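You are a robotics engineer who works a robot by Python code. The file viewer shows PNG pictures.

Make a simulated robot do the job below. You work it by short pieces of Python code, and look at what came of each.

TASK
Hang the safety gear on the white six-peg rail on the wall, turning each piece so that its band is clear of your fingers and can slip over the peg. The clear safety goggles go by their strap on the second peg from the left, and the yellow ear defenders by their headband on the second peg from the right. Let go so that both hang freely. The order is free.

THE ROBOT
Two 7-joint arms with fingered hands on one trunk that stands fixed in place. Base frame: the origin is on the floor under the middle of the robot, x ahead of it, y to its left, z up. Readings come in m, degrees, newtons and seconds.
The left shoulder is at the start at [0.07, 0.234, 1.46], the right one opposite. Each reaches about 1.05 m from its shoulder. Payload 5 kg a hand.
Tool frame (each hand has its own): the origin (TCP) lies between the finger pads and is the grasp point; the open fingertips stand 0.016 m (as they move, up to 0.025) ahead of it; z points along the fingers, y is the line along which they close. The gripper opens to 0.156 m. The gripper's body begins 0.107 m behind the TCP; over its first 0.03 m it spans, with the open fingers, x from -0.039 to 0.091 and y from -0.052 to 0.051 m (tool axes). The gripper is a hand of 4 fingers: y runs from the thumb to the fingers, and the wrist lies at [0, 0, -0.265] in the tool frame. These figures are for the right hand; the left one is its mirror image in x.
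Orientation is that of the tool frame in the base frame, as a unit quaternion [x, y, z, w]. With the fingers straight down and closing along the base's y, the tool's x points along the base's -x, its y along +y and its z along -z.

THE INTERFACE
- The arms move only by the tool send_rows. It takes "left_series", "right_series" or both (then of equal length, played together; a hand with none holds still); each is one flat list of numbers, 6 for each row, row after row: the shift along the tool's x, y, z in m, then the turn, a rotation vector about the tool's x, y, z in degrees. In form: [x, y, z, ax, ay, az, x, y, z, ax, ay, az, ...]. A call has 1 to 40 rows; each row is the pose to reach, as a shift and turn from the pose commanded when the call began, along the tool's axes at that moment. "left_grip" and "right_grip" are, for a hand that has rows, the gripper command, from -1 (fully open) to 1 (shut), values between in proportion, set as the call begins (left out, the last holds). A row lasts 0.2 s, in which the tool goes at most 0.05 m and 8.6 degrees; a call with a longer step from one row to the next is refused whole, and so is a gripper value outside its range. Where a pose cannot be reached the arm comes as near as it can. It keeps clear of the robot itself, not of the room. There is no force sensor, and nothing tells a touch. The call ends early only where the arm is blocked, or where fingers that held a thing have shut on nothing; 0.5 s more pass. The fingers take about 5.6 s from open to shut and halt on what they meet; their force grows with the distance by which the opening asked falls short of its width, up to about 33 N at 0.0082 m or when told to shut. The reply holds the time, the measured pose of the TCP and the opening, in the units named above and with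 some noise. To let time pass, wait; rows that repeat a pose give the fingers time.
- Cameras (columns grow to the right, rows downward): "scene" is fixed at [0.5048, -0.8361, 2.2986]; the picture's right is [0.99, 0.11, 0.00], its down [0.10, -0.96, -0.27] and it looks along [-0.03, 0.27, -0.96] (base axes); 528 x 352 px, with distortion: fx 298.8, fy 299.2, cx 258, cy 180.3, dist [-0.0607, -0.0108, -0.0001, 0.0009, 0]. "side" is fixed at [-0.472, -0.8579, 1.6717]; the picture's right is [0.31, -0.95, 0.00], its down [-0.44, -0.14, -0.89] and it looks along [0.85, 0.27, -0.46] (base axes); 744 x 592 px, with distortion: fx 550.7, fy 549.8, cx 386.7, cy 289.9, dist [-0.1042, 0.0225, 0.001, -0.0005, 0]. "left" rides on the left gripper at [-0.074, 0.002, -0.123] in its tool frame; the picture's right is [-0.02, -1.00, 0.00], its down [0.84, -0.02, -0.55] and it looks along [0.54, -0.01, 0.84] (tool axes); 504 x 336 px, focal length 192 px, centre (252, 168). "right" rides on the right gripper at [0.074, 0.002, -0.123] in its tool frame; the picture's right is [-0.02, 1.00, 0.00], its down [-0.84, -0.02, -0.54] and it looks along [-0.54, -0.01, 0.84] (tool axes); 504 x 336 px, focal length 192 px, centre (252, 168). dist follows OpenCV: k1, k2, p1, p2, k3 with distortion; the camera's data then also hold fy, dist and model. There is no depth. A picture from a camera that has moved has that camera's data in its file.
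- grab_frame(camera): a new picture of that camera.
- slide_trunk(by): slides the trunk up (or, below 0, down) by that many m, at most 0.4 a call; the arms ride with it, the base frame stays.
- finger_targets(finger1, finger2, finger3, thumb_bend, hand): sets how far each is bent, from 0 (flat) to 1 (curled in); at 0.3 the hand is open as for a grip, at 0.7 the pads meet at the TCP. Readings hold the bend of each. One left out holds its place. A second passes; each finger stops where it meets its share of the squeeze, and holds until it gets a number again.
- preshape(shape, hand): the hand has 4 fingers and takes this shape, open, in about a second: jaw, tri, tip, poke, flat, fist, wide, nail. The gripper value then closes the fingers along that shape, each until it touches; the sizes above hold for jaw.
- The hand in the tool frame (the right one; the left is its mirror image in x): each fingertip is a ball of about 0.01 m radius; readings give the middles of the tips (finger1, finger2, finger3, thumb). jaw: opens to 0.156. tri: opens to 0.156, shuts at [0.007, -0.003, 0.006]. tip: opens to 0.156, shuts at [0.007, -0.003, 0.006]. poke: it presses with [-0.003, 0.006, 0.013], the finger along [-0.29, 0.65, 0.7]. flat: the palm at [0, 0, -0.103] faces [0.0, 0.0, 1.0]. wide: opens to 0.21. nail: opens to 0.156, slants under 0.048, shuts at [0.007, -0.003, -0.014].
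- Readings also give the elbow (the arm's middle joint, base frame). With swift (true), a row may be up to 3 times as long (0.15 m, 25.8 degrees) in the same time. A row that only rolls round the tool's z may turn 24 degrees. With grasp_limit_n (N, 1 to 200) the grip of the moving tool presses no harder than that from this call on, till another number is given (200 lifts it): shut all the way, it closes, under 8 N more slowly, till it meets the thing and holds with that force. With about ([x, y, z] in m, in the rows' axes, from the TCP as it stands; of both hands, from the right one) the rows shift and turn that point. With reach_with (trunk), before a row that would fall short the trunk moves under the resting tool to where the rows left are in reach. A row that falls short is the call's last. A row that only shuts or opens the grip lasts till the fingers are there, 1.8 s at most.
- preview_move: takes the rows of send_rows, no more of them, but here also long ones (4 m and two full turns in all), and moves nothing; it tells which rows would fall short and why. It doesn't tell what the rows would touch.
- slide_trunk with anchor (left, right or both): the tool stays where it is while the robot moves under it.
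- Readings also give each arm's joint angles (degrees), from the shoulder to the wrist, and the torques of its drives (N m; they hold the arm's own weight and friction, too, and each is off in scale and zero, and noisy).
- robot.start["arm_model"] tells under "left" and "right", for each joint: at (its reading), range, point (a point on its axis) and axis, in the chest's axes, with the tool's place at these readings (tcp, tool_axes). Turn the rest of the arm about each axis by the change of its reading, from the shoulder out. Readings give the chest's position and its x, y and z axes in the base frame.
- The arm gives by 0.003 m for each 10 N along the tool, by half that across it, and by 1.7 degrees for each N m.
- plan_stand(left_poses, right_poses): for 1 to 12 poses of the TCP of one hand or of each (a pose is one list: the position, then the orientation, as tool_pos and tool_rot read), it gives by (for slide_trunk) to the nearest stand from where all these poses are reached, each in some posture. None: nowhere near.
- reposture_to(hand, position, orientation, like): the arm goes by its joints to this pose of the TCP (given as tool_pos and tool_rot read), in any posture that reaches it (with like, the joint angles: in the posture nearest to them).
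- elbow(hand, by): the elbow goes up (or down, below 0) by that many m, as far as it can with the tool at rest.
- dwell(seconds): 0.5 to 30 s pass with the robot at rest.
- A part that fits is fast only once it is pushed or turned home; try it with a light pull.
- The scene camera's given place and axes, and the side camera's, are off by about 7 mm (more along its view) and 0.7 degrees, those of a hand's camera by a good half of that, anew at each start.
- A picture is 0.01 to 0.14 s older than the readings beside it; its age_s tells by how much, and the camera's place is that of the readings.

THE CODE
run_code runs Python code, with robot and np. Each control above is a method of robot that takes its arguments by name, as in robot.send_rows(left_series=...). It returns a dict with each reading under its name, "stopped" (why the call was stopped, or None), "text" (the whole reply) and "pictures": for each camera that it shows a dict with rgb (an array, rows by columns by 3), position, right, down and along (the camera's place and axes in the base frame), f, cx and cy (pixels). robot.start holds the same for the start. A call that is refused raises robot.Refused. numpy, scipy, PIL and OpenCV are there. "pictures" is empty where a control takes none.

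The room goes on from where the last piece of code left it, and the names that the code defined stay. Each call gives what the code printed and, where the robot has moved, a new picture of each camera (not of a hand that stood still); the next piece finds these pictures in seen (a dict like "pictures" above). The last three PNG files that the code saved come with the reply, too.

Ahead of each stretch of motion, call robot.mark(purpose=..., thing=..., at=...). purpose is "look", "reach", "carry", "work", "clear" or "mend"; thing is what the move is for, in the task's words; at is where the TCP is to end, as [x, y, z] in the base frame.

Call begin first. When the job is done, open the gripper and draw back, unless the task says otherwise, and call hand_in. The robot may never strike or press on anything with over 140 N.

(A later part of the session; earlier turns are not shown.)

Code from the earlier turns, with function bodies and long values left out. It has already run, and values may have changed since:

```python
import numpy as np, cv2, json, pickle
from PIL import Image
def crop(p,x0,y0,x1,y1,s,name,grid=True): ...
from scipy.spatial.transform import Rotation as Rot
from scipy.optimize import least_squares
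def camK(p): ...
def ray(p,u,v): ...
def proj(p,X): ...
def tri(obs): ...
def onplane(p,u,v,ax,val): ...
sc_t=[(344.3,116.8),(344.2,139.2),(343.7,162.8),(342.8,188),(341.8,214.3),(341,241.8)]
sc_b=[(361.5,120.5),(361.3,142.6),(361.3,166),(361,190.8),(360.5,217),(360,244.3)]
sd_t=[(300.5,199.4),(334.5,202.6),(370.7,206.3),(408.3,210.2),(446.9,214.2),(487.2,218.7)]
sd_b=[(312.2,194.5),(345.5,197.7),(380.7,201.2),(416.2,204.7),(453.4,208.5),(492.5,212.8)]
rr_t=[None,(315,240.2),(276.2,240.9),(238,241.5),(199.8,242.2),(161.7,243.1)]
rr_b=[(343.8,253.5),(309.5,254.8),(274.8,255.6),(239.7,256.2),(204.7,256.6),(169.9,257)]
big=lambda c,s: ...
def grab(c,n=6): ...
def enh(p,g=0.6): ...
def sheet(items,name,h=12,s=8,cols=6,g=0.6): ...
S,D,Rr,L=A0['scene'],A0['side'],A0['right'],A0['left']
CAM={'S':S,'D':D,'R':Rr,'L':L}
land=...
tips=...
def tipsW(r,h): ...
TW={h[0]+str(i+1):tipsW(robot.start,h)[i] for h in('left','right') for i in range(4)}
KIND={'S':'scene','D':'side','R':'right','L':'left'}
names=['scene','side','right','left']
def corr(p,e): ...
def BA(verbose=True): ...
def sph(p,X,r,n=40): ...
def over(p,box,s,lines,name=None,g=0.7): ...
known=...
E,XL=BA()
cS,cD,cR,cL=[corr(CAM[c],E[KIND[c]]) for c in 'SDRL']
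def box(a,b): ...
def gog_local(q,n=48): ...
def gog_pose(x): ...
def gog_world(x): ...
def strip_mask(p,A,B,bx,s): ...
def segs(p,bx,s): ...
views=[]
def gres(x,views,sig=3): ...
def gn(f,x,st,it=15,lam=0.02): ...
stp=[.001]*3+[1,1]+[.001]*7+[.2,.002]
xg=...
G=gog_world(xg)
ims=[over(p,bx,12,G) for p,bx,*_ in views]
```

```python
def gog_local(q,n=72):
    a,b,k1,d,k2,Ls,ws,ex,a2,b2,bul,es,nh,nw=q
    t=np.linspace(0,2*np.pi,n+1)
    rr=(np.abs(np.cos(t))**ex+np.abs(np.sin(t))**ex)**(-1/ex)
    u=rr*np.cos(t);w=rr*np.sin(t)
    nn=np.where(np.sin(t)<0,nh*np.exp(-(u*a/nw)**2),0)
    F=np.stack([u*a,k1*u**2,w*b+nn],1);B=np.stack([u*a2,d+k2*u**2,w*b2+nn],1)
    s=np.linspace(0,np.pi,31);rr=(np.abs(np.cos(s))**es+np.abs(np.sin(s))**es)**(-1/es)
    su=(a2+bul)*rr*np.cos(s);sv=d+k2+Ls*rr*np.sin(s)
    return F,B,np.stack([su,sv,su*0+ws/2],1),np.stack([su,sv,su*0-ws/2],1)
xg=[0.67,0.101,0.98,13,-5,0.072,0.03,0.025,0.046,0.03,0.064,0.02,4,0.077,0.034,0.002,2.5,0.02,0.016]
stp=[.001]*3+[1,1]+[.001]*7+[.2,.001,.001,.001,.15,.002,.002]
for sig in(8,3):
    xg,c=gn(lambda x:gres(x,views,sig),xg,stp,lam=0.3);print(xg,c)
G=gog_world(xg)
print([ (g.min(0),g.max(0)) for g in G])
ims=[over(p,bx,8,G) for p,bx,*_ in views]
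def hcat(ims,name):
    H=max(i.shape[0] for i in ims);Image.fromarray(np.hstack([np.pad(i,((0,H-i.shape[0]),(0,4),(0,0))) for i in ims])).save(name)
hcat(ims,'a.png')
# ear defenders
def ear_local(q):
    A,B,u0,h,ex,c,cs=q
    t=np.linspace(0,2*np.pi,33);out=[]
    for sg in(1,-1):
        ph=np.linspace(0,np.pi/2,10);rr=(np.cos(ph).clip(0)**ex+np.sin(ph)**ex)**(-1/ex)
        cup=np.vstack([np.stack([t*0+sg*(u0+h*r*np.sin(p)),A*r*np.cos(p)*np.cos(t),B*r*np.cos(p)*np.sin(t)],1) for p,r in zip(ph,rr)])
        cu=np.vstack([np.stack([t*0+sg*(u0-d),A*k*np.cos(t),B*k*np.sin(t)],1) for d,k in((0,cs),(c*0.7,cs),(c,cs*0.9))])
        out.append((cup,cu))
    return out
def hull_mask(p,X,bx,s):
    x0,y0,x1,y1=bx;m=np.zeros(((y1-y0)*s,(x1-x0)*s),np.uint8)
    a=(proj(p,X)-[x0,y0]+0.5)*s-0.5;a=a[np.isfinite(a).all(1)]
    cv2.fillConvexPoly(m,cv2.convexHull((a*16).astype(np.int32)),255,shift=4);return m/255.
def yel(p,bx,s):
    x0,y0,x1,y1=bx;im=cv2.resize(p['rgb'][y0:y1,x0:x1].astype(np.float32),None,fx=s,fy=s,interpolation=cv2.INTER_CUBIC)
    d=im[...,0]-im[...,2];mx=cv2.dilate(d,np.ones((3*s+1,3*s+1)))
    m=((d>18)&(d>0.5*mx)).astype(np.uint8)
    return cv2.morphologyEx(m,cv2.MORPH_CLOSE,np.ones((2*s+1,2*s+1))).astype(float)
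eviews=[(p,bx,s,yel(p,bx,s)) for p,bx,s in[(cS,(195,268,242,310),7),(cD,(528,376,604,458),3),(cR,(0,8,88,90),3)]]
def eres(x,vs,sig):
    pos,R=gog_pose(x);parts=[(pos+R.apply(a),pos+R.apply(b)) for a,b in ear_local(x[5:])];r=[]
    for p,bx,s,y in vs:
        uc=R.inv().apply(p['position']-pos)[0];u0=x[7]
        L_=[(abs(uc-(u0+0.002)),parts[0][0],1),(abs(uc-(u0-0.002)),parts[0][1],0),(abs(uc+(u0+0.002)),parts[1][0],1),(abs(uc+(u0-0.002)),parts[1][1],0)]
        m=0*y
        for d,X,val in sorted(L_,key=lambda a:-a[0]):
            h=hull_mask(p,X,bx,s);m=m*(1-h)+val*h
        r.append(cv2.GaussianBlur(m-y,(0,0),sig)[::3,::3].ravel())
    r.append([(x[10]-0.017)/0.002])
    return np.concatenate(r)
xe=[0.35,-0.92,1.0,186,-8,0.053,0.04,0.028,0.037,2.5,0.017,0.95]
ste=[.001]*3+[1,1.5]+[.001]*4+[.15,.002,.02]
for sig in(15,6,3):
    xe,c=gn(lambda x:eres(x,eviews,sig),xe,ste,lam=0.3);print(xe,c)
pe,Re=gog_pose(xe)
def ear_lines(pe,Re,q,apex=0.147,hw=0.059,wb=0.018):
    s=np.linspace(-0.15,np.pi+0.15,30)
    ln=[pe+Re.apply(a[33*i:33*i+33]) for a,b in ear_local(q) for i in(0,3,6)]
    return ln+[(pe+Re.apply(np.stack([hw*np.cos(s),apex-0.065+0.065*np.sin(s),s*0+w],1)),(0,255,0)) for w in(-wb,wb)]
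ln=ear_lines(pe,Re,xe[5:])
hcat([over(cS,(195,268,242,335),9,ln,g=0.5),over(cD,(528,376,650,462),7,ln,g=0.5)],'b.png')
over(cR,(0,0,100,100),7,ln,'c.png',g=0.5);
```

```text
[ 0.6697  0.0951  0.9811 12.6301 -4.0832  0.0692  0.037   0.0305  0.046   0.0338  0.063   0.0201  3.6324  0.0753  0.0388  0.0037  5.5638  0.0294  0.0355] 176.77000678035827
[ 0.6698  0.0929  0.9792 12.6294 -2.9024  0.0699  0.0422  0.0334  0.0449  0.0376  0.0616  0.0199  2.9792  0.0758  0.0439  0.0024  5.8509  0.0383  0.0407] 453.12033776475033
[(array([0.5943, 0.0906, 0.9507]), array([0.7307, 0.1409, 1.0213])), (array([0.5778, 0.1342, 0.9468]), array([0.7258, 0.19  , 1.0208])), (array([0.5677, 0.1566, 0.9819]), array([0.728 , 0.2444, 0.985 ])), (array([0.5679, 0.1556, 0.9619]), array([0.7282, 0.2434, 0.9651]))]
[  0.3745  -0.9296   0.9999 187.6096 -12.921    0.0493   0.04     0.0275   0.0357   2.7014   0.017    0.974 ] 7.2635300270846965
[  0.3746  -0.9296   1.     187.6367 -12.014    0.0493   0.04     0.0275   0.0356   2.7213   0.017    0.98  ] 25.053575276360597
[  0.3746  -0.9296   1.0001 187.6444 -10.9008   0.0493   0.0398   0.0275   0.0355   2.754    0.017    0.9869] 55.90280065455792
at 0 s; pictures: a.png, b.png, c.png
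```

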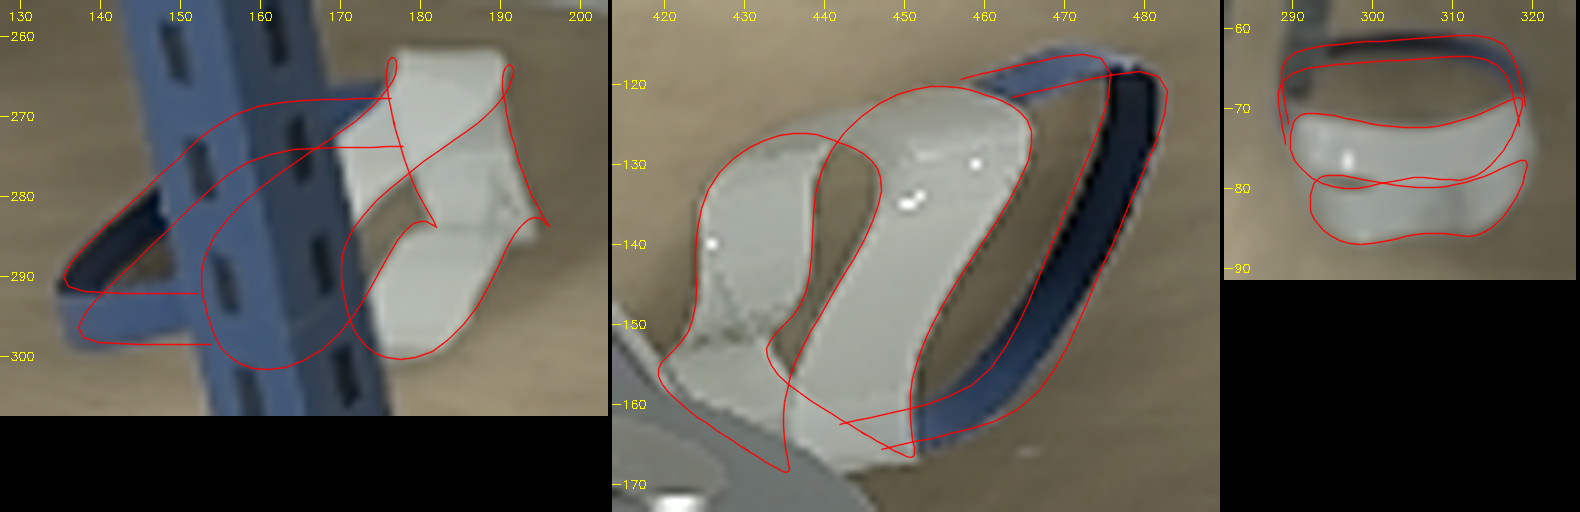

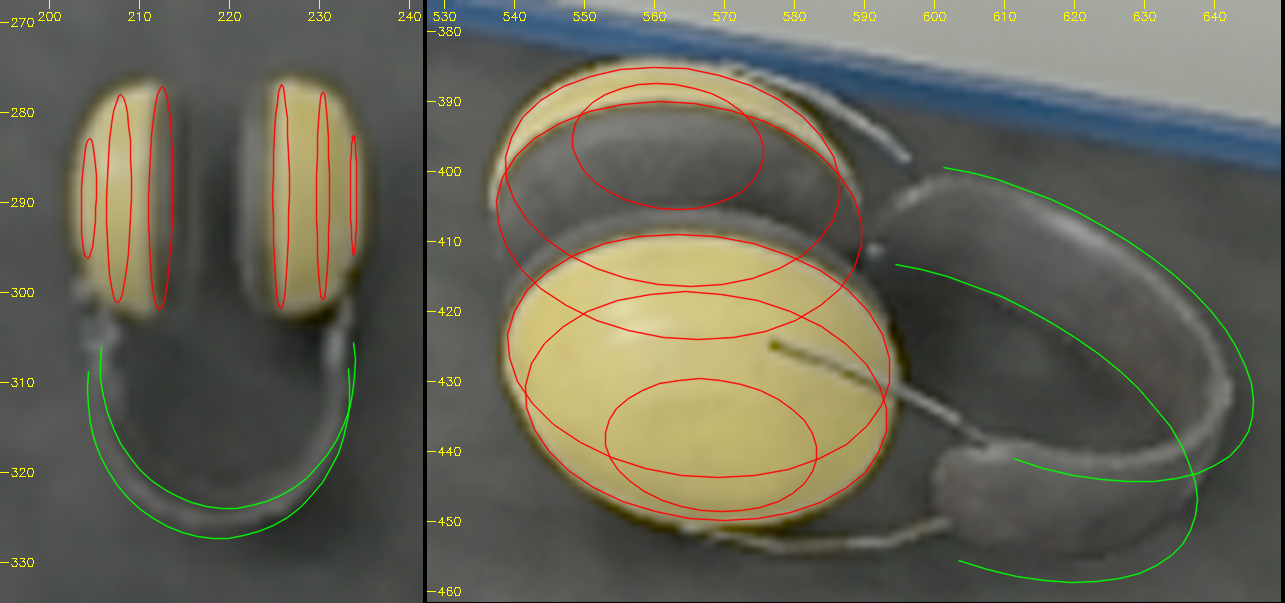

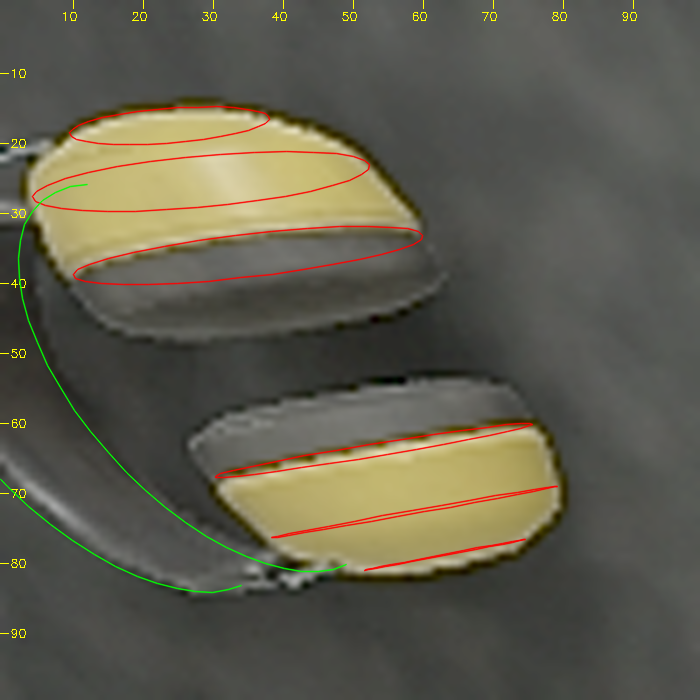

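```python
AM=robot.start['arm_model']
def FK(h,q,cz=1.4596):
    m=AM[h];R=np.eye(3);t=np.zeros(3);pts=[];axs=[]
    for i in range(7):
        p=np.array(m['point'][i]);a=np.array(m['axis'][i]);a=a/np.linalg.norm(a)
        pts.append(R@p+t+[0,0,cz]);axs.append(R@a)
        Ri=Rot.from_rotvec(a*np.radians(q[i]-m['at'][i])).as_matrix()
        t=t+R@(p-Ri@p);R=R@Ri
    return R@np.array(m['tcp'])+t+[0,0,cz],Rot.from_matrix(R@np.array(m['tool_axes']).T),np.array(pts),np.array(axs)
def IK(h,q,p,R,cz=1.4596,n=30):
    q=np.array(q,float);rg=np.array(AM[h]['range'])
    for k in range(n):
        t,Rq,pts,ax=FK(h,q,cz);e=np.r_[p-t,0.3*(R*Rq.inv()).as_rotvec()]
        if np.linalg.norm(e)<1e-4: break
        J=np.vstack([np.cross(ax,t-pts).T,0.3*ax.T])
        q=np.clip(q+np.degrees(J.T@np.linalg.solve(J@J.T+1e-4*np.eye(6),e)),rg[:,0],rg[:,1])
    return q,np.linalg.norm(e)
q0=np.array(robot.start['right_joint angles'])
for j4 in(2,10,20,30,40,50):
    q=q0.copy();q[3]=j4;_,_,pts,_=FK('right',q);print(j4,np.linalg.norm(pts[5]-pts[1]))
def toolR(Ro,phi):
    # object axes u,v,w ; fingers along -w leaning to +v by phi, camera on +v side
    f=np.radians(phi);z=np.array([0,np.sin(f),-np.cos(f)]);x=np.array([0,np.cos(f),np.sin(f)])
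    return Ro*Rot.from_matrix(np.stack([x,np.cross(z,x),z],1))
Rhang=Rot.from_matrix(np.stack([np.cross([0,0,1.],[-1.,0,0]),[0,0,1],[-1,0,0]],1))
Re=Rot.from_euler('ZX',[187.6,-9],degrees=True)
Rg=Rot.from_euler('ZX',[12.7,-3],degrees=True);pg=np.array([0.658,0.148,0.977])
cur=(np.array(robot.start['right_tool_pos']),Rot.from_quat(robot.start['right_tool_rot']))
def rows(poses,base):
    p0,R0=base;return [float(v) for p,R in poses for v in np.r_[R0.inv().apply(np.array(p)-p0),(R0.inv()*R).as_rotvec(degrees=True)]]
for phi in(5,9,14,20):
    Rt=toolR(Re,phi);Rh=toolR(Rhang,phi)
    ps=[(pe-0.1*Rt.apply([0,0,1]),Rt),(pe,Rt),(pe+[0,0,0.1],Rt),(np.array([0.7,-0.6,1.105]),Rh),(np.array([0.845,-0.6,1.105]),Rh),(np.array([0.845,-0.6,1.075]),Rh)]
    print(phi,robot.preview_move(right_series=rows(ps,cur))['text'])
    print([round(float(np.linalg.norm(p-0.265*R.apply([0,0,1])-[0.07,-0.234,1.46])),3) for p,R in ps])
for phi in(30,38,45):
    Rt=toolR(Rg,phi);Rh=toolR(Rhang,phi)
    ps=[(np.array([0.68,-0.15,1.05]),Rt),(pg,Rt),(pg+[0,0,0.04],Rt),(np.array([0.68,-0.15,1.05]),Rt),(np.array([0.7,-0.3,1.145]),Rh),(np.array([0.84,-0.3,1.145]),Rh),(np.array([0.84,-0.3,1.12]),Rh)]
    print(phi,robot.preview_move(right_series=rows(ps,cur))['text'])
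    print([round(float(np.linalg.norm(p-0.265*R.apply([0,0,1])-[0.07,-0.234,1.46])),3) for p,R in ps])
```

```text
2 0.777222438072696
10 0.7757081683073982
20 0.7685642510427165
30 0.7556404711153534
40 0.7370388264804717
50 0.7129065879231918
5 right hand would fall short: row 1, 2, 3 (row 1: joint 4 at its end (1 is at the shoulder); short by 0.015 m and 3.0 degrees; another posture of the arm reaches the last pose; with reach_with the robot looks for a place from which the rows are in reach)
right fingertips at the last pose, as now bent (base frame): [[0.849, -0.686, 1.098], [0.853, -0.686, 1.054], [0.853, -0.512, 1.054], [0.849, -0.512, 1.098]]
[0.79, 0.801, 0.783, 0.641, 0.734, 0.749]
9 right hand would fall short: row 2 (row 2: joint 4 at its end (1 is at the shoulder); short by 0.011 m and 0.0 degrees; another posture of the arm reaches the last pose; with reach_with the robot looks for a place from which the rows are in reach)
right fingertips at the last pose, as now bent (base frame): [[0.848, -0.686, 1.098], [0.855, -0.686, 1.054], [0.855, -0.512, 1.054], [0.848, -0.512, 1.098]]
[0.765, 0.784, 0.765, 0.653, 0.745, 0.761]
14 right hand would fall short: row 4, 5, 6 (row 4: joint 3, 5 at its end (1 is at the shoulder); short by 0.139 m and 42.0 degrees; another posture of the arm reaches the last pose; with reach_with the robot looks for a place from which the rows are in reach)
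right fingertips at the last pose, as now bent (base frame): [[0.846, -0.686, 1.098], [0.857, -0.686, 1.055], [0.857, -0.512, 1.055], [0.846, -0.512, 1.098]]
[0.735, 0.763, 0.743, 0.67, 0.76, 0.777]
20 right hand would fall short: row 4, 5, 6 (row 4: joint 2, 3, 5 at its end (1 is at the shoulder); short by 0.138 m and 40.0 degrees; the last pose is in reach with the trunk moved by -0.15 m; with reach_with the robot looks for a place from which the rows are in reach)
right fingertips at the last pose, as now bent (base frame): [[0.843, -0.686, 1.098], [0.859, -0.686, 1.057], [0.859, -0.512, 1.057], [0.844, -0.512, 1.098]]
[0.7, 0.738, 0.718, 0.691, 0.781, 0.798]
30 right hand would fall short: row 2, 3, 4, 5, 6, 7 (row 2: joint 3, 7 at its end (1 is at the shoulder); short by 0.046 m and 2.0 degrees; another posture of the arm reaches the last pose; with reach_with the robot looks for a place from which the rows are in reach)
right fingertips at the last pose, as now bent (base frame): [[0.835, -0.386, 1.142], [0.857, -0.386, 1.104], [0.857, -0.212, 1.104], [0.835, -0.212, 1.142]]
[0.661, 0.713, 0.7, 0.661, 0.604, 0.705, 0.721]
38 right hand would fall short: row 5, 6, 7 (row 5: the arm would meet the other arm; short by 0.118 m and 161.0 degrees; another posture of the arm reaches the last pose; with reach_with the robot looks for a place from which the rows are in reach)
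right fingertips at the last pose, as now bent (base frame): [[0.832, -0.386, 1.141], [0.859, -0.386, 1.107], [0.859, -0.212, 1.107], [0.832, -0.212, 1.141]]
[0.675, 0.715, 0.701, 0.675, 0.641, 0.74, 0.757]
45 right hand would fall short: row 5, 6, 7 (row 5: joint 3, 4 at its end (1 is at the shoulder); short by 0.129 m and 176.0 degrees; another posture of the arm reaches the last pose; with reach_with the robot looks for a place from which the rows are in reach)
right fingertips at the last pose, as now bent (base frame): [[0.829, -0.386, 1.14], [0.86, -0.386, 1.109], [0.86, -0.212, 1.109], [0.829, -0.212, 1.14]]
[0.689, 0.72, 0.705, 0.689, 0.673, 0.772, 0.789]
at 0 s; pictures: scene, side
```

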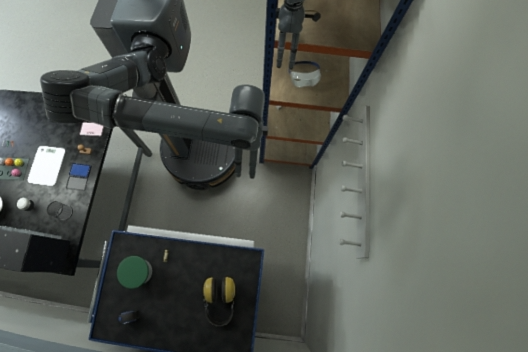

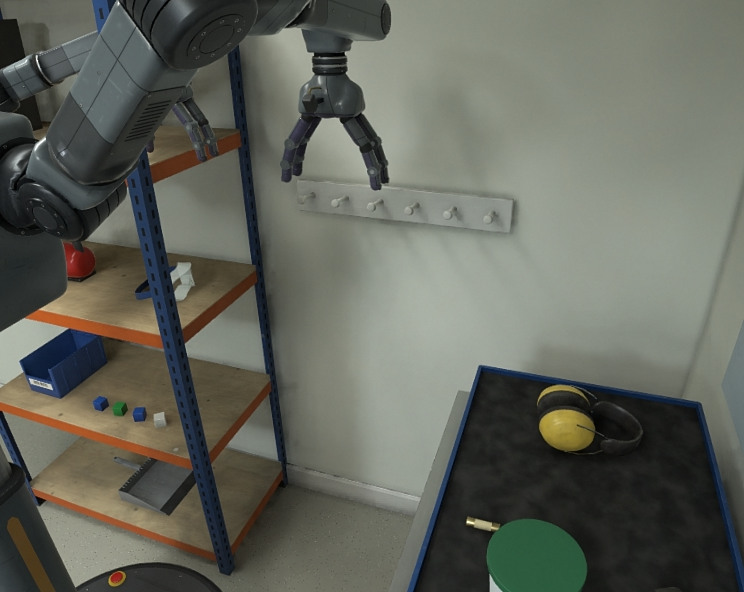

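```python
def toolR(Ro,phi):
    # object axes u,v,w ; fingers along -w leaning to +v by phi, camera on -v side
    f=np.radians(phi);z=np.array([0,np.sin(f),-np.cos(f)]);x=-np.array([0,np.cos(f),np.sin(f)])
    return Ro*Rot.from_matrix(np.stack([x,np.cross(z,x),z],1))
Rh6=Rot.from_euler('y',5,degrees=True)*Rhang
Z=lambda R:R.apply([0,0,1.])
A=np.array
def interp(ps,dp=0.03,da=6):
    out=[]
    for (p0,R0),(p1,R1) in zip(ps[:-1],ps[1:]):
        rv=(R0.inv()*R1).as_rotvec();n=int(max(1,np.ceil(np.linalg.norm(p1-p0)/dp),np.ceil(np.degrees(np.linalg.norm(rv))/da)))
        out+=[(p0+(p1-p0)*k/n,R0*Rot.from_rotvec(rv*k/n)) for k in range(1,n+1)]
    return out
for phe,phg in((15,42),(16,38)):
    Rt=toolR(Re,phe);Rh=toolR(Rh6,phe);Rt2=toolR(Rg,phg);Rh2=toolR(Rh6,phg)
    ps=[(pe-0.1*Z(Rt),Rt),(pe,Rt),(pe+[0,0,0.1],Rt),(A([0.7,-0.6,1.105]),Rh),(A([0.833,-0.6,1.105]),Rh),(A([0.833,-0.6,1.075]),Rh),(A([0.72,-0.6,1.06]),Rh),
    (A([0.68,-0.12,1.07]),Rt2),(pg,Rt2),(pg+[0,0,0.04],Rt2),(A([0.68,-0.15,1.05]),Rt2),(A([0.7,-0.3,1.145]),Rh2),(A([0.832,-0.3,1.145]),Rh2),(A([0.832,-0.3,1.12]),Rh2),(A([0.72,-0.3,1.07]),Rh2)]
    print(phe,phg,robot.preview_move(right_series=rows(ps,cur))['text'])
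    q=q0.copy();prev=cur
    for P in ps:
        for p,R in interp([prev,P]): q,e=IK('right',q,p,R)
        prev=P;_,_,pts,_=FK('right',q);print(P[0],q.round(),round(e,3),'elbow',pts[3].round(2),'wrist',pts[5].round(2))
```

```text
15 42 right hand would fall short: row 8, 9, 10, 11, 12 (row 8: joint 3, 5 at its end (1 is at the shoulder); short by 0.208 m and 55.0 degrees; another posture of the arm reaches the last pose; with reach_with the robot looks for a place from which the rows are in reach)
right fingertips at the last pose, as now bent (base frame): [[0.739, -0.212, 1.056], [0.712, -0.212, 1.091], [0.712, -0.386, 1.091], [0.738, -0.386, 1.056]]
[ 0.3732 -0.9192  1.0995] [ -3.  96. -31.  42. -63.  67. 119.] 0.0 elbow [ 0.1  -0.58  1.48] wrist [ 0.37 -0.89  1.36]
[ 0.3746 -0.9296  1.0001] [ 18.  75. -21.  25. -97.  71. 114.] 0.0 elbow [ 0.13 -0.57  1.37] wrist [ 0.37 -0.9   1.26]
[ 0.3746 -0.9296  1.1001] [ -0.  89. -17.  36. -80.  74. 119.] 0.0 elbow [ 0.1  -0.58  1.44] wrist [ 0.37 -0.9   1.36]
[ 0.7   -0.6    1.105] [  21.   73.  -59.   66. -106.  -52.  103.] 0.0 elbow [ 0.13 -0.56  1.35] wrist [ 0.44 -0.6   1.06]
[ 0.833 -0.6    1.105] [  42.   54.  -62.   38. -127.  -44.  117.] 0.0 elbow [ 0.23 -0.5   1.3 ] wrist [ 0.57 -0.6   1.06]
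[ 0.833 -0.6    1.075] [  43.   48.  -63.   29. -129.  -48.  119.] 0.0 elbow [ 0.25 -0.48  1.28] wrist [ 0.57 -0.6   1.03]
[ 0.72 -0.6   1.06] [  23.   64.  -58.   54. -114.  -52.  107.] 0.0 elbow [ 0.16 -0.54  1.3 ] wrist [ 0.46 -0.6   1.01]
[ 0.68 -0.12  1.07] [ 113.   18. -147.   70. -164.  -58.  158.] 0.141 elbow [ 0.39 -0.33  1.57] wrist [ 0.72 -0.22  1.31]
[0.658 0.148 0.977] [  97.   -9. -147.   54. -164.  -45.  170.] 0.042 elbow [ 0.42 -0.16  1.47] wrist [0.69 0.   1.19]
[0.658 0.148 1.017] [ 102.   -8. -147.   59. -164.  -45.  171.] 0.03 elbow [ 0.41 -0.17  1.51] wrist [ 0.69 -0.    1.23]
[ 0.68 -0.15  1.05] [ 111.   20. -147.   68. -164.  -60.  155.] 0.153 elbow [ 0.39 -0.34  1.55] wrist [ 0.72 -0.25  1.29]
[ 0.7   -0.3    1.145] [ 47.  50. -99.  71. -83. -89.  69.] 0.0 elbow [ 0.25 -0.48  1.29] wrist [ 0.49 -0.3   0.99]
[ 0.832 -0.3    1.145] [ 52.  33. -98.  41. -82. -80.  82.] 0.0 elbow [ 0.31 -0.4   1.26] wrist [ 0.62 -0.3   0.99]
[ 0.832 -0.3    1.12 ] [ 50.  28. -98.  33. -82. -81.  85.] 0.0 elbow [ 0.32 -0.37  1.25] wrist [ 0.62 -0.3   0.96]
[ 0.72 -0.3   1.07] [ 43.  38. -99.  50. -83. -91.  78.] 0.0 elbow [ 0.27 -0.42  1.24] wrist [ 0.51 -0.3   0.91]
16 38 right hand would fall short: row 8, 9, 10, 11, 12 (row 8: joint 3, 5 at its end (1 is at the shoulder); short by 0.22 m and 59.0 degrees; another posture of the arm reaches the last pose; with reach_with the robot looks for a place from which the rows are in reach)
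right fingertips at the last pose, as now bent (base frame): [[0.738, -0.212, 1.055], [0.714, -0.212, 1.092], [0.713, -0.386, 1.092], [0.737, -0.386, 1.055]]
[ 0.373  -0.9175  1.0993] [ -1.  98. -36.  45. -60.  65. 120.] 0.0 elbow [ 0.1  -0.58  1.49] wrist [ 0.37 -0.89  1.36]
[ 0.3746 -0.9296  1.0001] [ 15.  76. -23.  28. -93.  69. 116.] 0.0 elbow [ 0.12 -0.57  1.38] wrist [ 0.37 -0.9   1.26]
[ 0.3746 -0.9296  1.1001] [ -3.  92. -23.  39. -71.  70. 119.] 0.0 elbow [ 0.1  -0.58  1.46] wrist [ 0.37 -0.9   1.36]
[ 0.7   -0.6    1.105] [  18.   72.  -55.   65. -108.  -52.  103.] 0.0 elbow [ 0.13 -0.56  1.34] wrist [ 0.44 -0.6   1.05]
[ 0.833 -0.6    1.105] [  41.   53.  -59.   37. -129.  -45.  117.] 0.0 elbow [ 0.24 -0.5   1.29] wrist [ 0.57 -0.6   1.05]
[ 0.833 -0.6    1.075] [  42.   47.  -60.   27. -132.  -49.  120.] 0.0 elbow [ 0.26 -0.47  1.28] wrist [ 0.57 -0.6   1.02]
[ 0.72 -0.6   1.06] [  21.   63.  -55.   53. -116.  -52.  107.] 0.0 elbow [ 0.15 -0.53  1.3 ] wrist [ 0.46 -0.6   1.01]
[ 0.68 -0.12  1.07] [ 116.   16. -147.   73. -164.  -56.  160.] 0.171 elbow [ 0.39 -0.31  1.59] wrist [ 0.71 -0.2   1.33]
[0.658 0.148 0.977] [  99.  -11. -147.   55. -164.  -44.  172.] 0.074 elbow [ 0.41 -0.15  1.49] wrist [0.68 0.03 1.21]
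[0.658 0.148 1.017] [ 105.  -10. -147.   60. -164.  -44.  172.] 0.063 elbow [ 0.41 -0.15  1.52] wrist [0.68 0.03 1.24]
[ 0.68 -0.15  1.05] [ 114.   19. -147.   71. -164.  -57.  158.] 0.185 elbow [ 0.39 -0.33  1.57] wrist [ 0.72 -0.22  1.31]
[ 0.7   -0.3    1.145] [ 47.  53. -98.  76. -82. -85.  67.] 0.0 elbow [ 0.24 -0.49  1.29] wrist [ 0.48 -0.3   1.  ]
[ 0.832 -0.3    1.145] [ 52.  37. -97.  48. -81. -76.  78.] 0.0 elbow [ 0.31 -0.42  1.27] wrist [ 0.61 -0.3   1.  ]
[ 0.832 -0.3    1.12 ] [ 51.  33. -97.  42. -82. -77.  81.] 0.0 elbow [ 0.31 -0.4   1.26] wrist [ 0.61 -0.3   0.98]
[ 0.72 -0.3   1.07] [ 43.  41. -99.  56. -83. -87.  75.] 0.0 elbow [ 0.26 -0.44  1.25] wrist [ 0.5  -0.3   0.93]
at 0 s; pictures: scene, side
```

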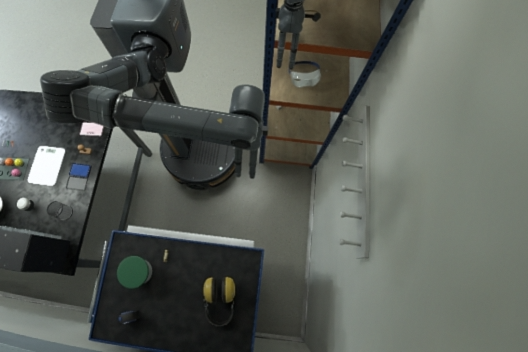

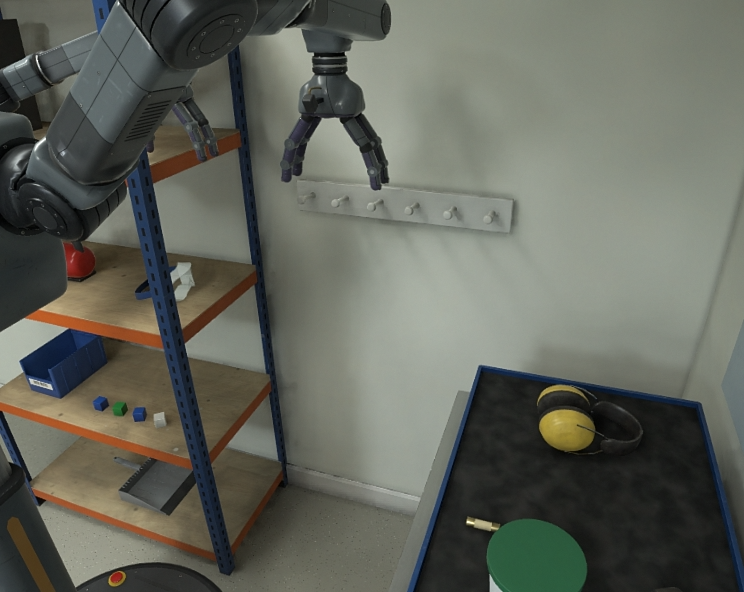

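```python
for phe,phg in((15,42),(16,38),(16,46)):
    Rt=toolR(Re,phe);Rh=toolR(Rh6,phe);Rt2=toolR(Rg,phg);Rh2=toolR(Rh6,phg)
    pe_=[(pe-0.1*Z(Rt),Rt),(pe,Rt),(pe+[0,0,0.1],Rt),(A([0.7,-0.6,1.105]),Rh),(A([0.833,-0.6,1.105]),Rh),(A([0.833,-0.6,1.075]),Rh),(A([0.72,-0.6,1.06]),Rh)]
    pg_=[(A([0.66,-0.2,1.08]),Rt2),(A([0.68,0.04,1.02]),Rt2),(pg,Rt2),(pg+[0,0,0.04],Rt2),(A([0.68,-0.17,1.05]),Rt2),(A([0.72,-0.3,1.145]),Rh2),(A([0.832,-0.3,1.145]),Rh2),(A([0.832,-0.3,1.12]),Rh2),(A([0.72,-0.3,1.07]),Rh2)]
    ps=pg_+pe_
    r=robot.preview_move(right_series=rows(ps,cur));print(phe,phg,r)
    q=q0.copy();prev=cur
    for P in ps:
        for p,R in interp([prev,P]): q,e=IK('right',q,p,R)
        prev=P;_,_,pts,_=FK('right',q)
        if phg==42: print(P[0],q.round(),round(e,3),'elbow',pts[3].round(2),'wrist',pts[5].round(2))
```

```text
15 42 {'stopped': None, 'text': "right hand would fall short: row 6 (row 6: the arm would meet the robot's body; short by 0.004 m and 3.0 degrees; another posture of the arm reaches the last pose; with reach_with the robot looks for a place from which the rows are in reach)\nright fingertips at the last pose, as now bent (base frame): [[0.73, -0.512, 1.04], [0.723, -0.512, 1.083], [0.722, -0.686, 1.083], [0.73, -0.686, 1.04]]", 'right hand would fall short': "row 6 (row 6: the arm would meet the robot's body; short by 0.004 m and 3.0 degrees; another posture of the arm reaches the last pose; with reach_with the robot looks for a place from which the rows are in reach)", 'right fingertips at the last pose, as now bent (base frame)': [[0.73, -0.512, 1.04], [0.723, -0.512, 1.083], [0.722, -0.686, 1.083], [0.73, -0.686, 1.04]], 'pictures': {}}
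[ 0.66 -0.2   1.08] [-66. 147.  15.  75.   7.  59. -38.] 0.022 elbow [ 0.36 -0.42  1.55] wrist [ 0.7  -0.36  1.3 ]
[0.68 0.04 1.02] [-66. 147.  31.  75.   6.  43. -25.] 0.257 elbow [ 0.36 -0.41  1.56] wrist [ 0.73 -0.27  1.38]
[0.658 0.148 0.977] [-66. 147.  34.  80.   8.  33. -24.] 0.362 elbow [ 0.36 -0.41  1.56] wrist [ 0.71 -0.23  1.39]
[0.658 0.148 1.017] [-66. 147.  37.  79.   2.  35. -17.] 0.327 elbow [ 0.36 -0.41  1.56] wrist [ 0.71 -0.22  1.4 ]
[ 0.68 -0.17  1.05] [-66. 147.  16.  71.  11.  58. -39.] 0.104 elbow [ 0.36 -0.42  1.55] wrist [ 0.72 -0.37  1.33]
[ 0.72  -0.3    1.145] [ -66.  147.   22.   97.  138.  115. -116.] 0.306 elbow [ 0.36 -0.41  1.55] wrist [ 0.6  -0.33  1.21]
[ 0.832 -0.3    1.145] [ -66.  147.   21.   96.  143.  115. -111.] 0.496 elbow [ 0.36 -0.41  1.55] wrist [ 0.6  -0.35  1.2 ]
[ 0.832 -0.3    1.12 ] [ -66.  147.   19.  105.  140.  115. -114.] 0.567 elbow [ 0.36 -0.42  1.55] wrist [ 0.54 -0.32  1.18]
[ 0.72 -0.3   1.07] [ -66.  147.   20.  104.  134.  115. -120.] 0.483 elbow [ 0.36 -0.42  1.55] wrist [ 0.56 -0.32  1.18]
[ 0.3732 -0.9192  1.0995] [-34. 114. -24.  58. 142. -54. -51.] 0.0 elbow [ 0.17 -0.56  1.55] wrist [ 0.37 -0.89  1.36]
[ 0.3746 -0.9296  1.0001] [-66. 107.  13.  46. 137. -53. -52.] 0.048 elbow [ 0.18 -0.57  1.47] wrist [ 0.38 -0.9   1.29]
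[ 0.3746 -0.9296  1.1001] [-32. 109. -17.  56. 133. -58. -49.] 0.0 elbow [ 0.15 -0.57  1.53] wrist [ 0.37 -0.9   1.36]
[ 0.7   -0.6    1.105] [-66. 126.   6.  88. 126.  83. -91.] 0.176 elbow [ 0.27 -0.52  1.51] wrist [ 0.5  -0.6   1.16]
[ 0.833 -0.6    1.105] [-66. 104.  11. 117. 120.  77. -96.] 0.612 elbow [ 0.17 -0.57  1.47] wrist [ 0.35 -0.45  1.09]
[ 0.833 -0.6    1.075] [  33.   11.   53.   51.   90.  -51. -172.] 0.147 elbow [ 0.27 -0.33  1.19] wrist [ 0.57 -0.6   1.03]
[ 0.72 -0.6   1.06] [  18.    2.   56.   75.   90.  -56. -172.] 0.097 elbow [ 0.2  -0.27  1.13] wrist [ 0.46 -0.6   1.01]
16 38 {'stopped': None, 'text': 'every row is in reach\nright fingertips at the last pose, as now bent (base frame): [[0.731, -0.512, 1.04], [0.722, -0.512, 1.083], [0.722, -0.686, 1.083], [0.73, -0.686, 1.04]]', 'every row is in reach': '', 'right fingertips at the last pose, as now bent (base frame)': [[0.731, -0.512, 1.04], [0.722, -0.512, 1.083], [0.722, -0.686, 1.083], [0.73, -0.686, 1.04]], 'pictures': {}}
16 46 {'stopped': None, 'text': "right hand would fall short: row 6 (row 6: the arm would meet the robot's body; short by 0.009 m and 7.0 degrees; another posture of the arm reaches the last pose; with reach_with the robot looks for a place from which the rows are in reach)\nright fingertips at the last pose, as now bent (base frame): [[0.731, -0.512, 1.04], [0.722, -0.512, 1.083], [0.722, -0.686, 1.083], [0.73, -0.686, 1.04]]", 'right hand would fall short': "row 6 (row 6: the arm would meet the robot's body; short by 0.009 m and 7.0 degrees; another posture of the arm reaches the last pose; with reach_with the robot looks for a place from which the rows are in reach)", 'right fingertips at the last pose, as now bent (base frame)': [[0.731, -0.512, 1.04], [0.722, -0.512,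 1.083], [0.722, -0.686, 1.083], [0.73, -0.686, 1.04]], 'pictures': {}}
at 0 s; pictures: scene, side
```

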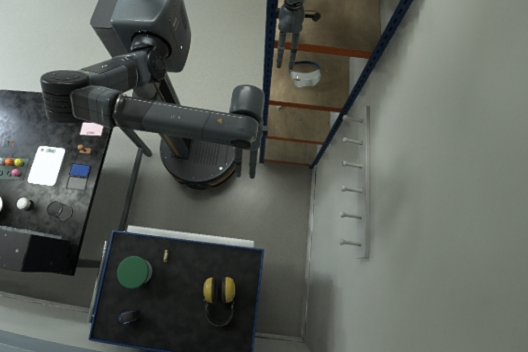

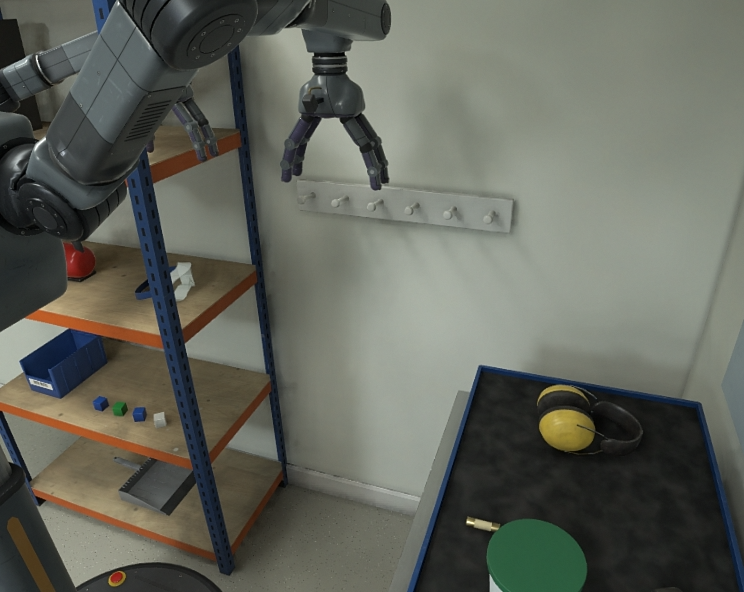

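```python
from scipy.ndimage import gaussian_filter1d
def path(ps,dp=0.04,da=7.0,blend=0.7,ramp=2.0):
    # ps: poses incl. the start; smooth corners, ease in and out
    T=[0]
    for (p0,R0),(p1,R1) in zip(ps[:-1],ps[1:]):
        T.append(T[-1]+max(np.linalg.norm(p1-p0)/dp,np.degrees((R0.inv()*R1).magnitude())/da,1e-3))
    from scipy.spatial.transform import Slerp
    t=np.linspace(0,T[-1],600);P=np.stack([np.interp(t,T,[p[i] for p,_ in ps]) for i in range(3)],1)
    Q=Slerp(T,Rot.concatenate([R for _,R in ps]))(t).as_quat()
    for i in range(1,len(Q)):
        if Q[i]@Q[i-1]<0: Q[i]=-Q[i]
    V=np.hstack([P,Q]);V2=np.vstack([2*V[0]-V[:0:-1],V,2*V[-1]-V[-2::-1]])
    V=gaussian_filter1d(V2,min(blend/T[-1],0.12)*600,axis=0)[599:1199]
    n=int(np.ceil(T[-1]+ramp));k=np.arange(n)+0.5
    w=np.minimum(1,np.minimum(k,n-k)/ramp);s=np.cumsum(w)/w.sum()*T[-1]
    W=np.stack([np.interp(s,t,V[:,i]) for i in range(7)],1)
    out=[(x[:3],Rot.from_quat(x[3:])) for x in W];out[-1]=ps[-1]
    return out
KEYS=['stopped','clock','right_tool_pos','right_tool_rot','right_finger_gap','right_bend','right_fingertips','right_joint angles','right_joint torques','right_elbow','left_tool_pos','left_joint torques','chest position']
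LOG=[]
def show(r):
    global last
    last=r;LOG.append({k:v for k,v in r.items() if k!='pictures'})
    for k in KEYS: print(k,r.get(k))
    ex=[k for k in r if k not in robot.start]
    if ex: print({k:r[k] for k in ex})
def meas(r=None):
    r=r or last
    return A(r['right_tool_pos']),Rot.from_quat(r['right_tool_rot'])
def pv(pl):
    return robot.preview_move(right_series=rows(pl,cur))['text']
def go(pl,**kw):
    global cur
    r=robot.send_rows(right_series=rows(pl,cur),**kw);show(r)
    p,R=meas(r);print('err',p-pl[-1][0],(R*pl[-1][1].inv()).as_rotvec(degrees=True))
    cur=pl[-1] if r['stopped'] is None else (p,R)
    return r
PHG=40
Rt2=toolR(Rg,PHG);Rh2=toolR(Rh6,PHG)
pre=(A([0.66,-0.07,1.05]),Rt2)
pl=path([cur,pre]);print(len(pl),pv(pl))
rest=[(A([0.675,0.06,1.015]),Rt2),(pg,Rt2),(pg+[0,0,0.03],Rt2),(A([0.66,-0.17,1.05]),Rt2),(A([0.73,-0.3,1.145]),Rh2),(A([0.832,-0.3,1.145]),Rh2),(A([0.832,-0.3,1.12]),Rh2),(A([0.74,-0.3,1.08]),Rh2)]
print(pv(pl+rest))
```

```text
18 every row is in reach
right fingertips at the last pose, as now bent (base frame): [[0.579, -0.102, 1.032], [0.571, -0.068, 1.059], [0.741, -0.029, 1.059], [0.748, -0.064, 1.032]]
every row is in reach
right fingertips at the last pose, as now bent (base frame): [[0.758, -0.212, 1.066], [0.733, -0.212, 1.102], [0.733, -0.386, 1.102], [0.758, -0.386, 1.066]]
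at 0 s; pictures: scene, side
```

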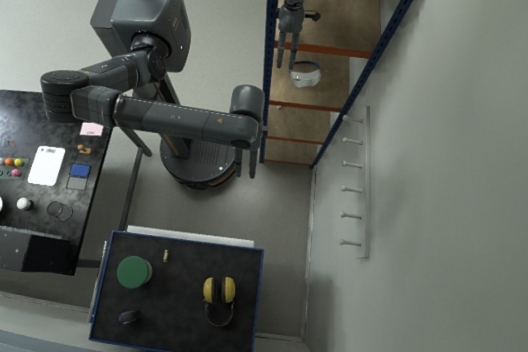

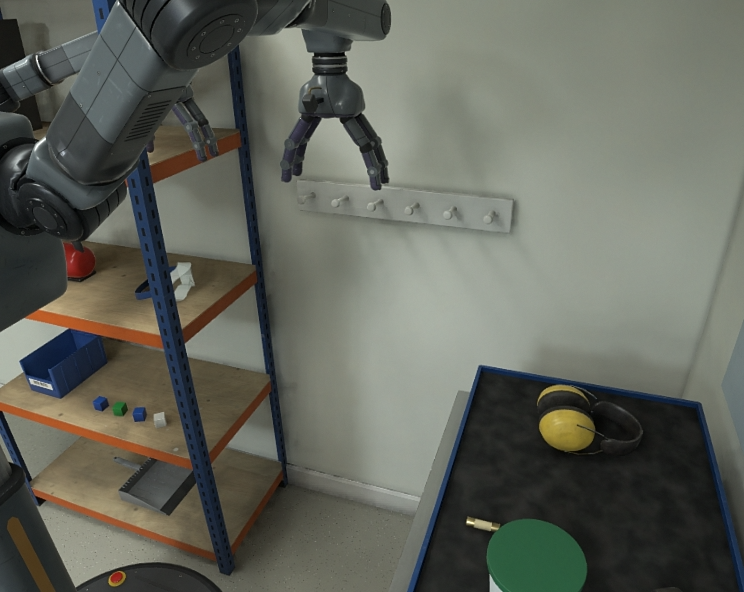

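```python
robot.mark(purpose="reach",thing="clear safety goggles",at=[float(v) for v in pg])
r=robot.preshape(shape="wide",hand="right");print(r['right_finger_gap'],r['right_fingertips'],r['right_bend'])
r=go(pl)
```

```text
0.2073 [[0.0215, 0.1157, -0.0114], [-0.0213, 0.1158, -0.0106], [-0.0216, -0.1167, -0.0107], [0.0222, -0.1149, -0.0144]] [0.07, 0.07, 0.07, 0.0]
stopped None
clock 6.2
right_tool_pos [0.6601, -0.0684, 1.0506]
right_tool_rot [0.743, -0.589, -0.248, -0.199]
right_finger_gap 0.2072
right_bend [0.07, 0.07, 0.07, 0.0]
right_fingertips [[0.0217, 0.1155, -0.0106], [-0.0221, 0.1148, -0.0117], [-0.0228, -0.1152, -0.011], [0.0225, -0.1138, -0.0127]]
right_joint angles [43.2, 29.4, -41.0, 65.6, -97.0, 86.2, 4.1]
right_joint torques [26.98, 3.83, 11.16, 9.63, 1.78, -0.51, 0.0]
right_elbow [0.303, -0.3883, 1.2468]
left_tool_pos [0.5334, -0.0338, 1.3979]
left_joint torques [23.31, -1.13, 13.79, -3.6, 1.12, 0.13, -0.04]
chest position [0.0001, -0.0001, 1.4599]
{"right joints allow a turn about the tool's z of": [170.0, -170.0]}
err [0.0001 0.0016 0.0006] [ 0.1222 -0.1818  0.4216]
at 6 s; pictures: scene, right, side
```

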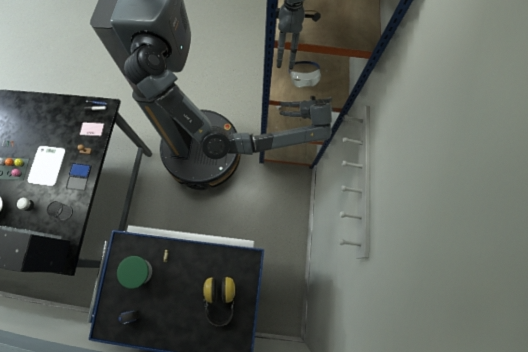

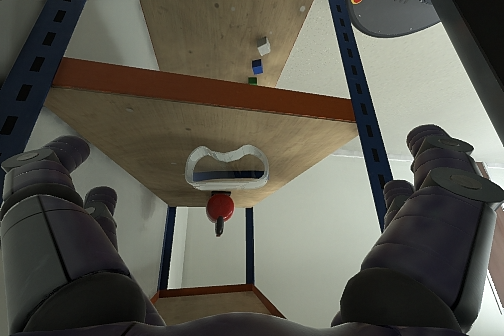

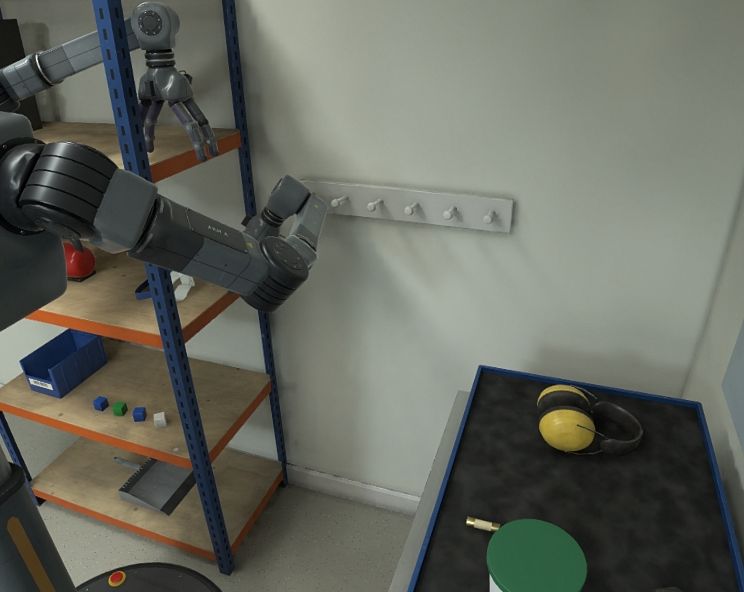

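```python
def look(c,n=4):
    p,_=grab(c,n);return corr(p,E[c])
R1=look('right');S1=look('scene');D1=look('side')
rack=box((0.45,0,0),(0.49,0.04,1.8))+box((0.86,0,0),(0.9,0.04,1.8))+box((0.453,0.003,0.9),(0.897,0.9,0.94))
over(R1,(0,0,504,336),3,G+[(l,(0,255,0)) for l in rack],'a.png')
over(R1,(175,135,280,205),12,G,'b.png')
crop(enh(R1,0.8),175,135,280,205,12,'c.png')
q=A(last['right_joint angles']);t,Rq,pts,ax=FK('right',q);print(t,pts,ax)
def armseg(q):
    t,Rq,pts,ax=FK('right',q);fe=pts[4]+ax[4]*((pts[5]-pts[4])@ax[4])
    return {'upper':(pts[2],pts[3],0.06),'elbow':(pts[3],pts[4],0.065),'fore':(pts[4],fe,0.045),'motor':(fe,pts[5]+0.03*ax[5],0.048),'hand':(pts[5],t-0.14*Z(Rq),0.055)}
OB={'postF':((0.45,0,0),(0.49,0.04,1.8)),'postB':((0.86,0,0),(0.9,0.04,1.8)),'sh3':((0.45,0,0.9),(0.9,0.9,0.94)),'sh4':((0.45,0,1.33),(0.9,0.9,1.37)),'pegs':((0.8,-0.715,1.19),(0.9,-0.185,1.222)),'wall':((0.9,-2,0),(1,2,3)),'cab':((-0.14,-1.25,0),(0.54,-0.72,0.97))}
def clear(q):
    o=[]
    for n,(a,b,r) in armseg(q).items():
        P=np.linspace(a,b,30)
        for m,(lo,hi) in OB.items(): o.append((round(float(np.linalg.norm(P-np.clip(P,lo,hi),axis=1).min()-r),3),n,m))
    return sorted(o)[:3]
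print(clear(q))
prev=cur
for P in rest:
    w=[]
    for p,R in interp([prev,P]): q,e=IK('right',q,p,R);w+=clear(q)
    prev=P;_,_,pts,_=FK('right',q);print(P[0],q.round(),round(e,3),'elbow',pts[3].round(2),min(w),clear(q))
```

```text
[ 0.6607 -0.068   1.0505] [[ 0.0698 -0.1567  1.4597]
 [ 0.0698 -0.2333  1.4597]
 [ 0.1327 -0.2851  1.3928]
 [ 0.3047 -0.3872  1.2459]
 [ 0.4403 -0.3666  1.2223]
 [ 0.6958 -0.2239  1.2615]
 [ 0.6885 -0.1915  1.2176]] [[ 0.     -1.      0.0002]
 [-0.7288 -0.0002 -0.6847]
 [ 0.5965 -0.4911 -0.6348]
 [ 0.2246 -0.6573  0.7194]
 [ 0.9481  0.3178 -0.0056]
 [-0.2507  0.7583  0.6017]
 [-0.1323  0.5889 -0.7973]]
[(0.039, 'motor', 'pegs'), (0.042, 'fore', 'pegs'), (0.054, 'hand', 'pegs')]
[0.675 0.06  1.015] [  47.   15.  -46.   54. -102.   79.    7.] 0.0 elbow [ 0.34 -0.3   1.24] (0.026, 'motor', 'pegs') [(0.032, 'motor', 'pegs'), (0.035, 'fore', 'pegs'), (0.065, 'motor', 'sh4')]
[0.658 0.148 0.977] [  47.    6.  -49.   47. -106.   73.    8.] 0.0 elbow [ 0.34 -0.24  1.24] (0.049, 'motor', 'pegs') [(0.076, 'motor', 'sh4'), (0.087, 'hand', 'sh4'), (0.094, 'hand', 'sh3')]
[0.658 0.148 1.007] [  48.    7.  -49.   51. -106.   75.   11.] 0.0 elbow [ 0.35 -0.25  1.24] (0.046, 'motor', 'sh4') [(0.046, 'motor', 'sh4'), (0.057, 'hand', 'sh4'), (0.105, 'motor', 'pegs')]
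[ 0.66 -0.17  1.05] [ 42.  37. -38.  64. -93.  90.  -3.] 0.0 elbow [ 0.28 -0.43  1.26] (0.038, 'motor', 'pegs') [(0.049, 'motor', 'pegs'), (0.052, 'fore', 'pegs'), (0.055, 'hand', 'pegs')]
[ 0.73  -0.3    1.145] [  7. -17.  22.  72. -34.  53. -72.] 0.0 elbow [ 0.14 -0.14  1.13] (0.067, 'motor', 'pegs') [(0.163, 'fore', 'postF'), (0.168, 'hand', 'pegs'), (0.175, 'fore', 'sh3')]
[ 0.832 -0.3    1.145] [ 24. -11.  23.  50. -30.  56. -79.] 0.0 elbow [ 0.24 -0.18  1.16] (0.095, 'hand', 'pegs') [(0.095, 'hand', 'pegs'), (0.128, 'hand', 'wall'), (0.144, 'elbow', 'postF')]
[ 0.832 -0.3    1.12 ] [ 26. -10.  23.  43. -28.  60. -81.] 0.0 elbow [ 0.25 -0.19  1.16] (0.117, 'hand', 'pegs') [(0.117, 'hand', 'pegs'), (0.128, 'hand', 'wall'), (0.147, 'elbow', 'postF')]
[ 0.74 -0.3   1.08] [ 12. -13.  24.  57. -31.  62. -77.] 0.0 elbow [ 0.17 -0.16  1.13] (0.137, 'hand', 'pegs') [(0.165, 'fore', 'postF'), (0.168, 'fore', 'sh3'), (0.181, 'elbow', 'postF')]
at 6 s; pictures: a.png, b.png, c.png
```

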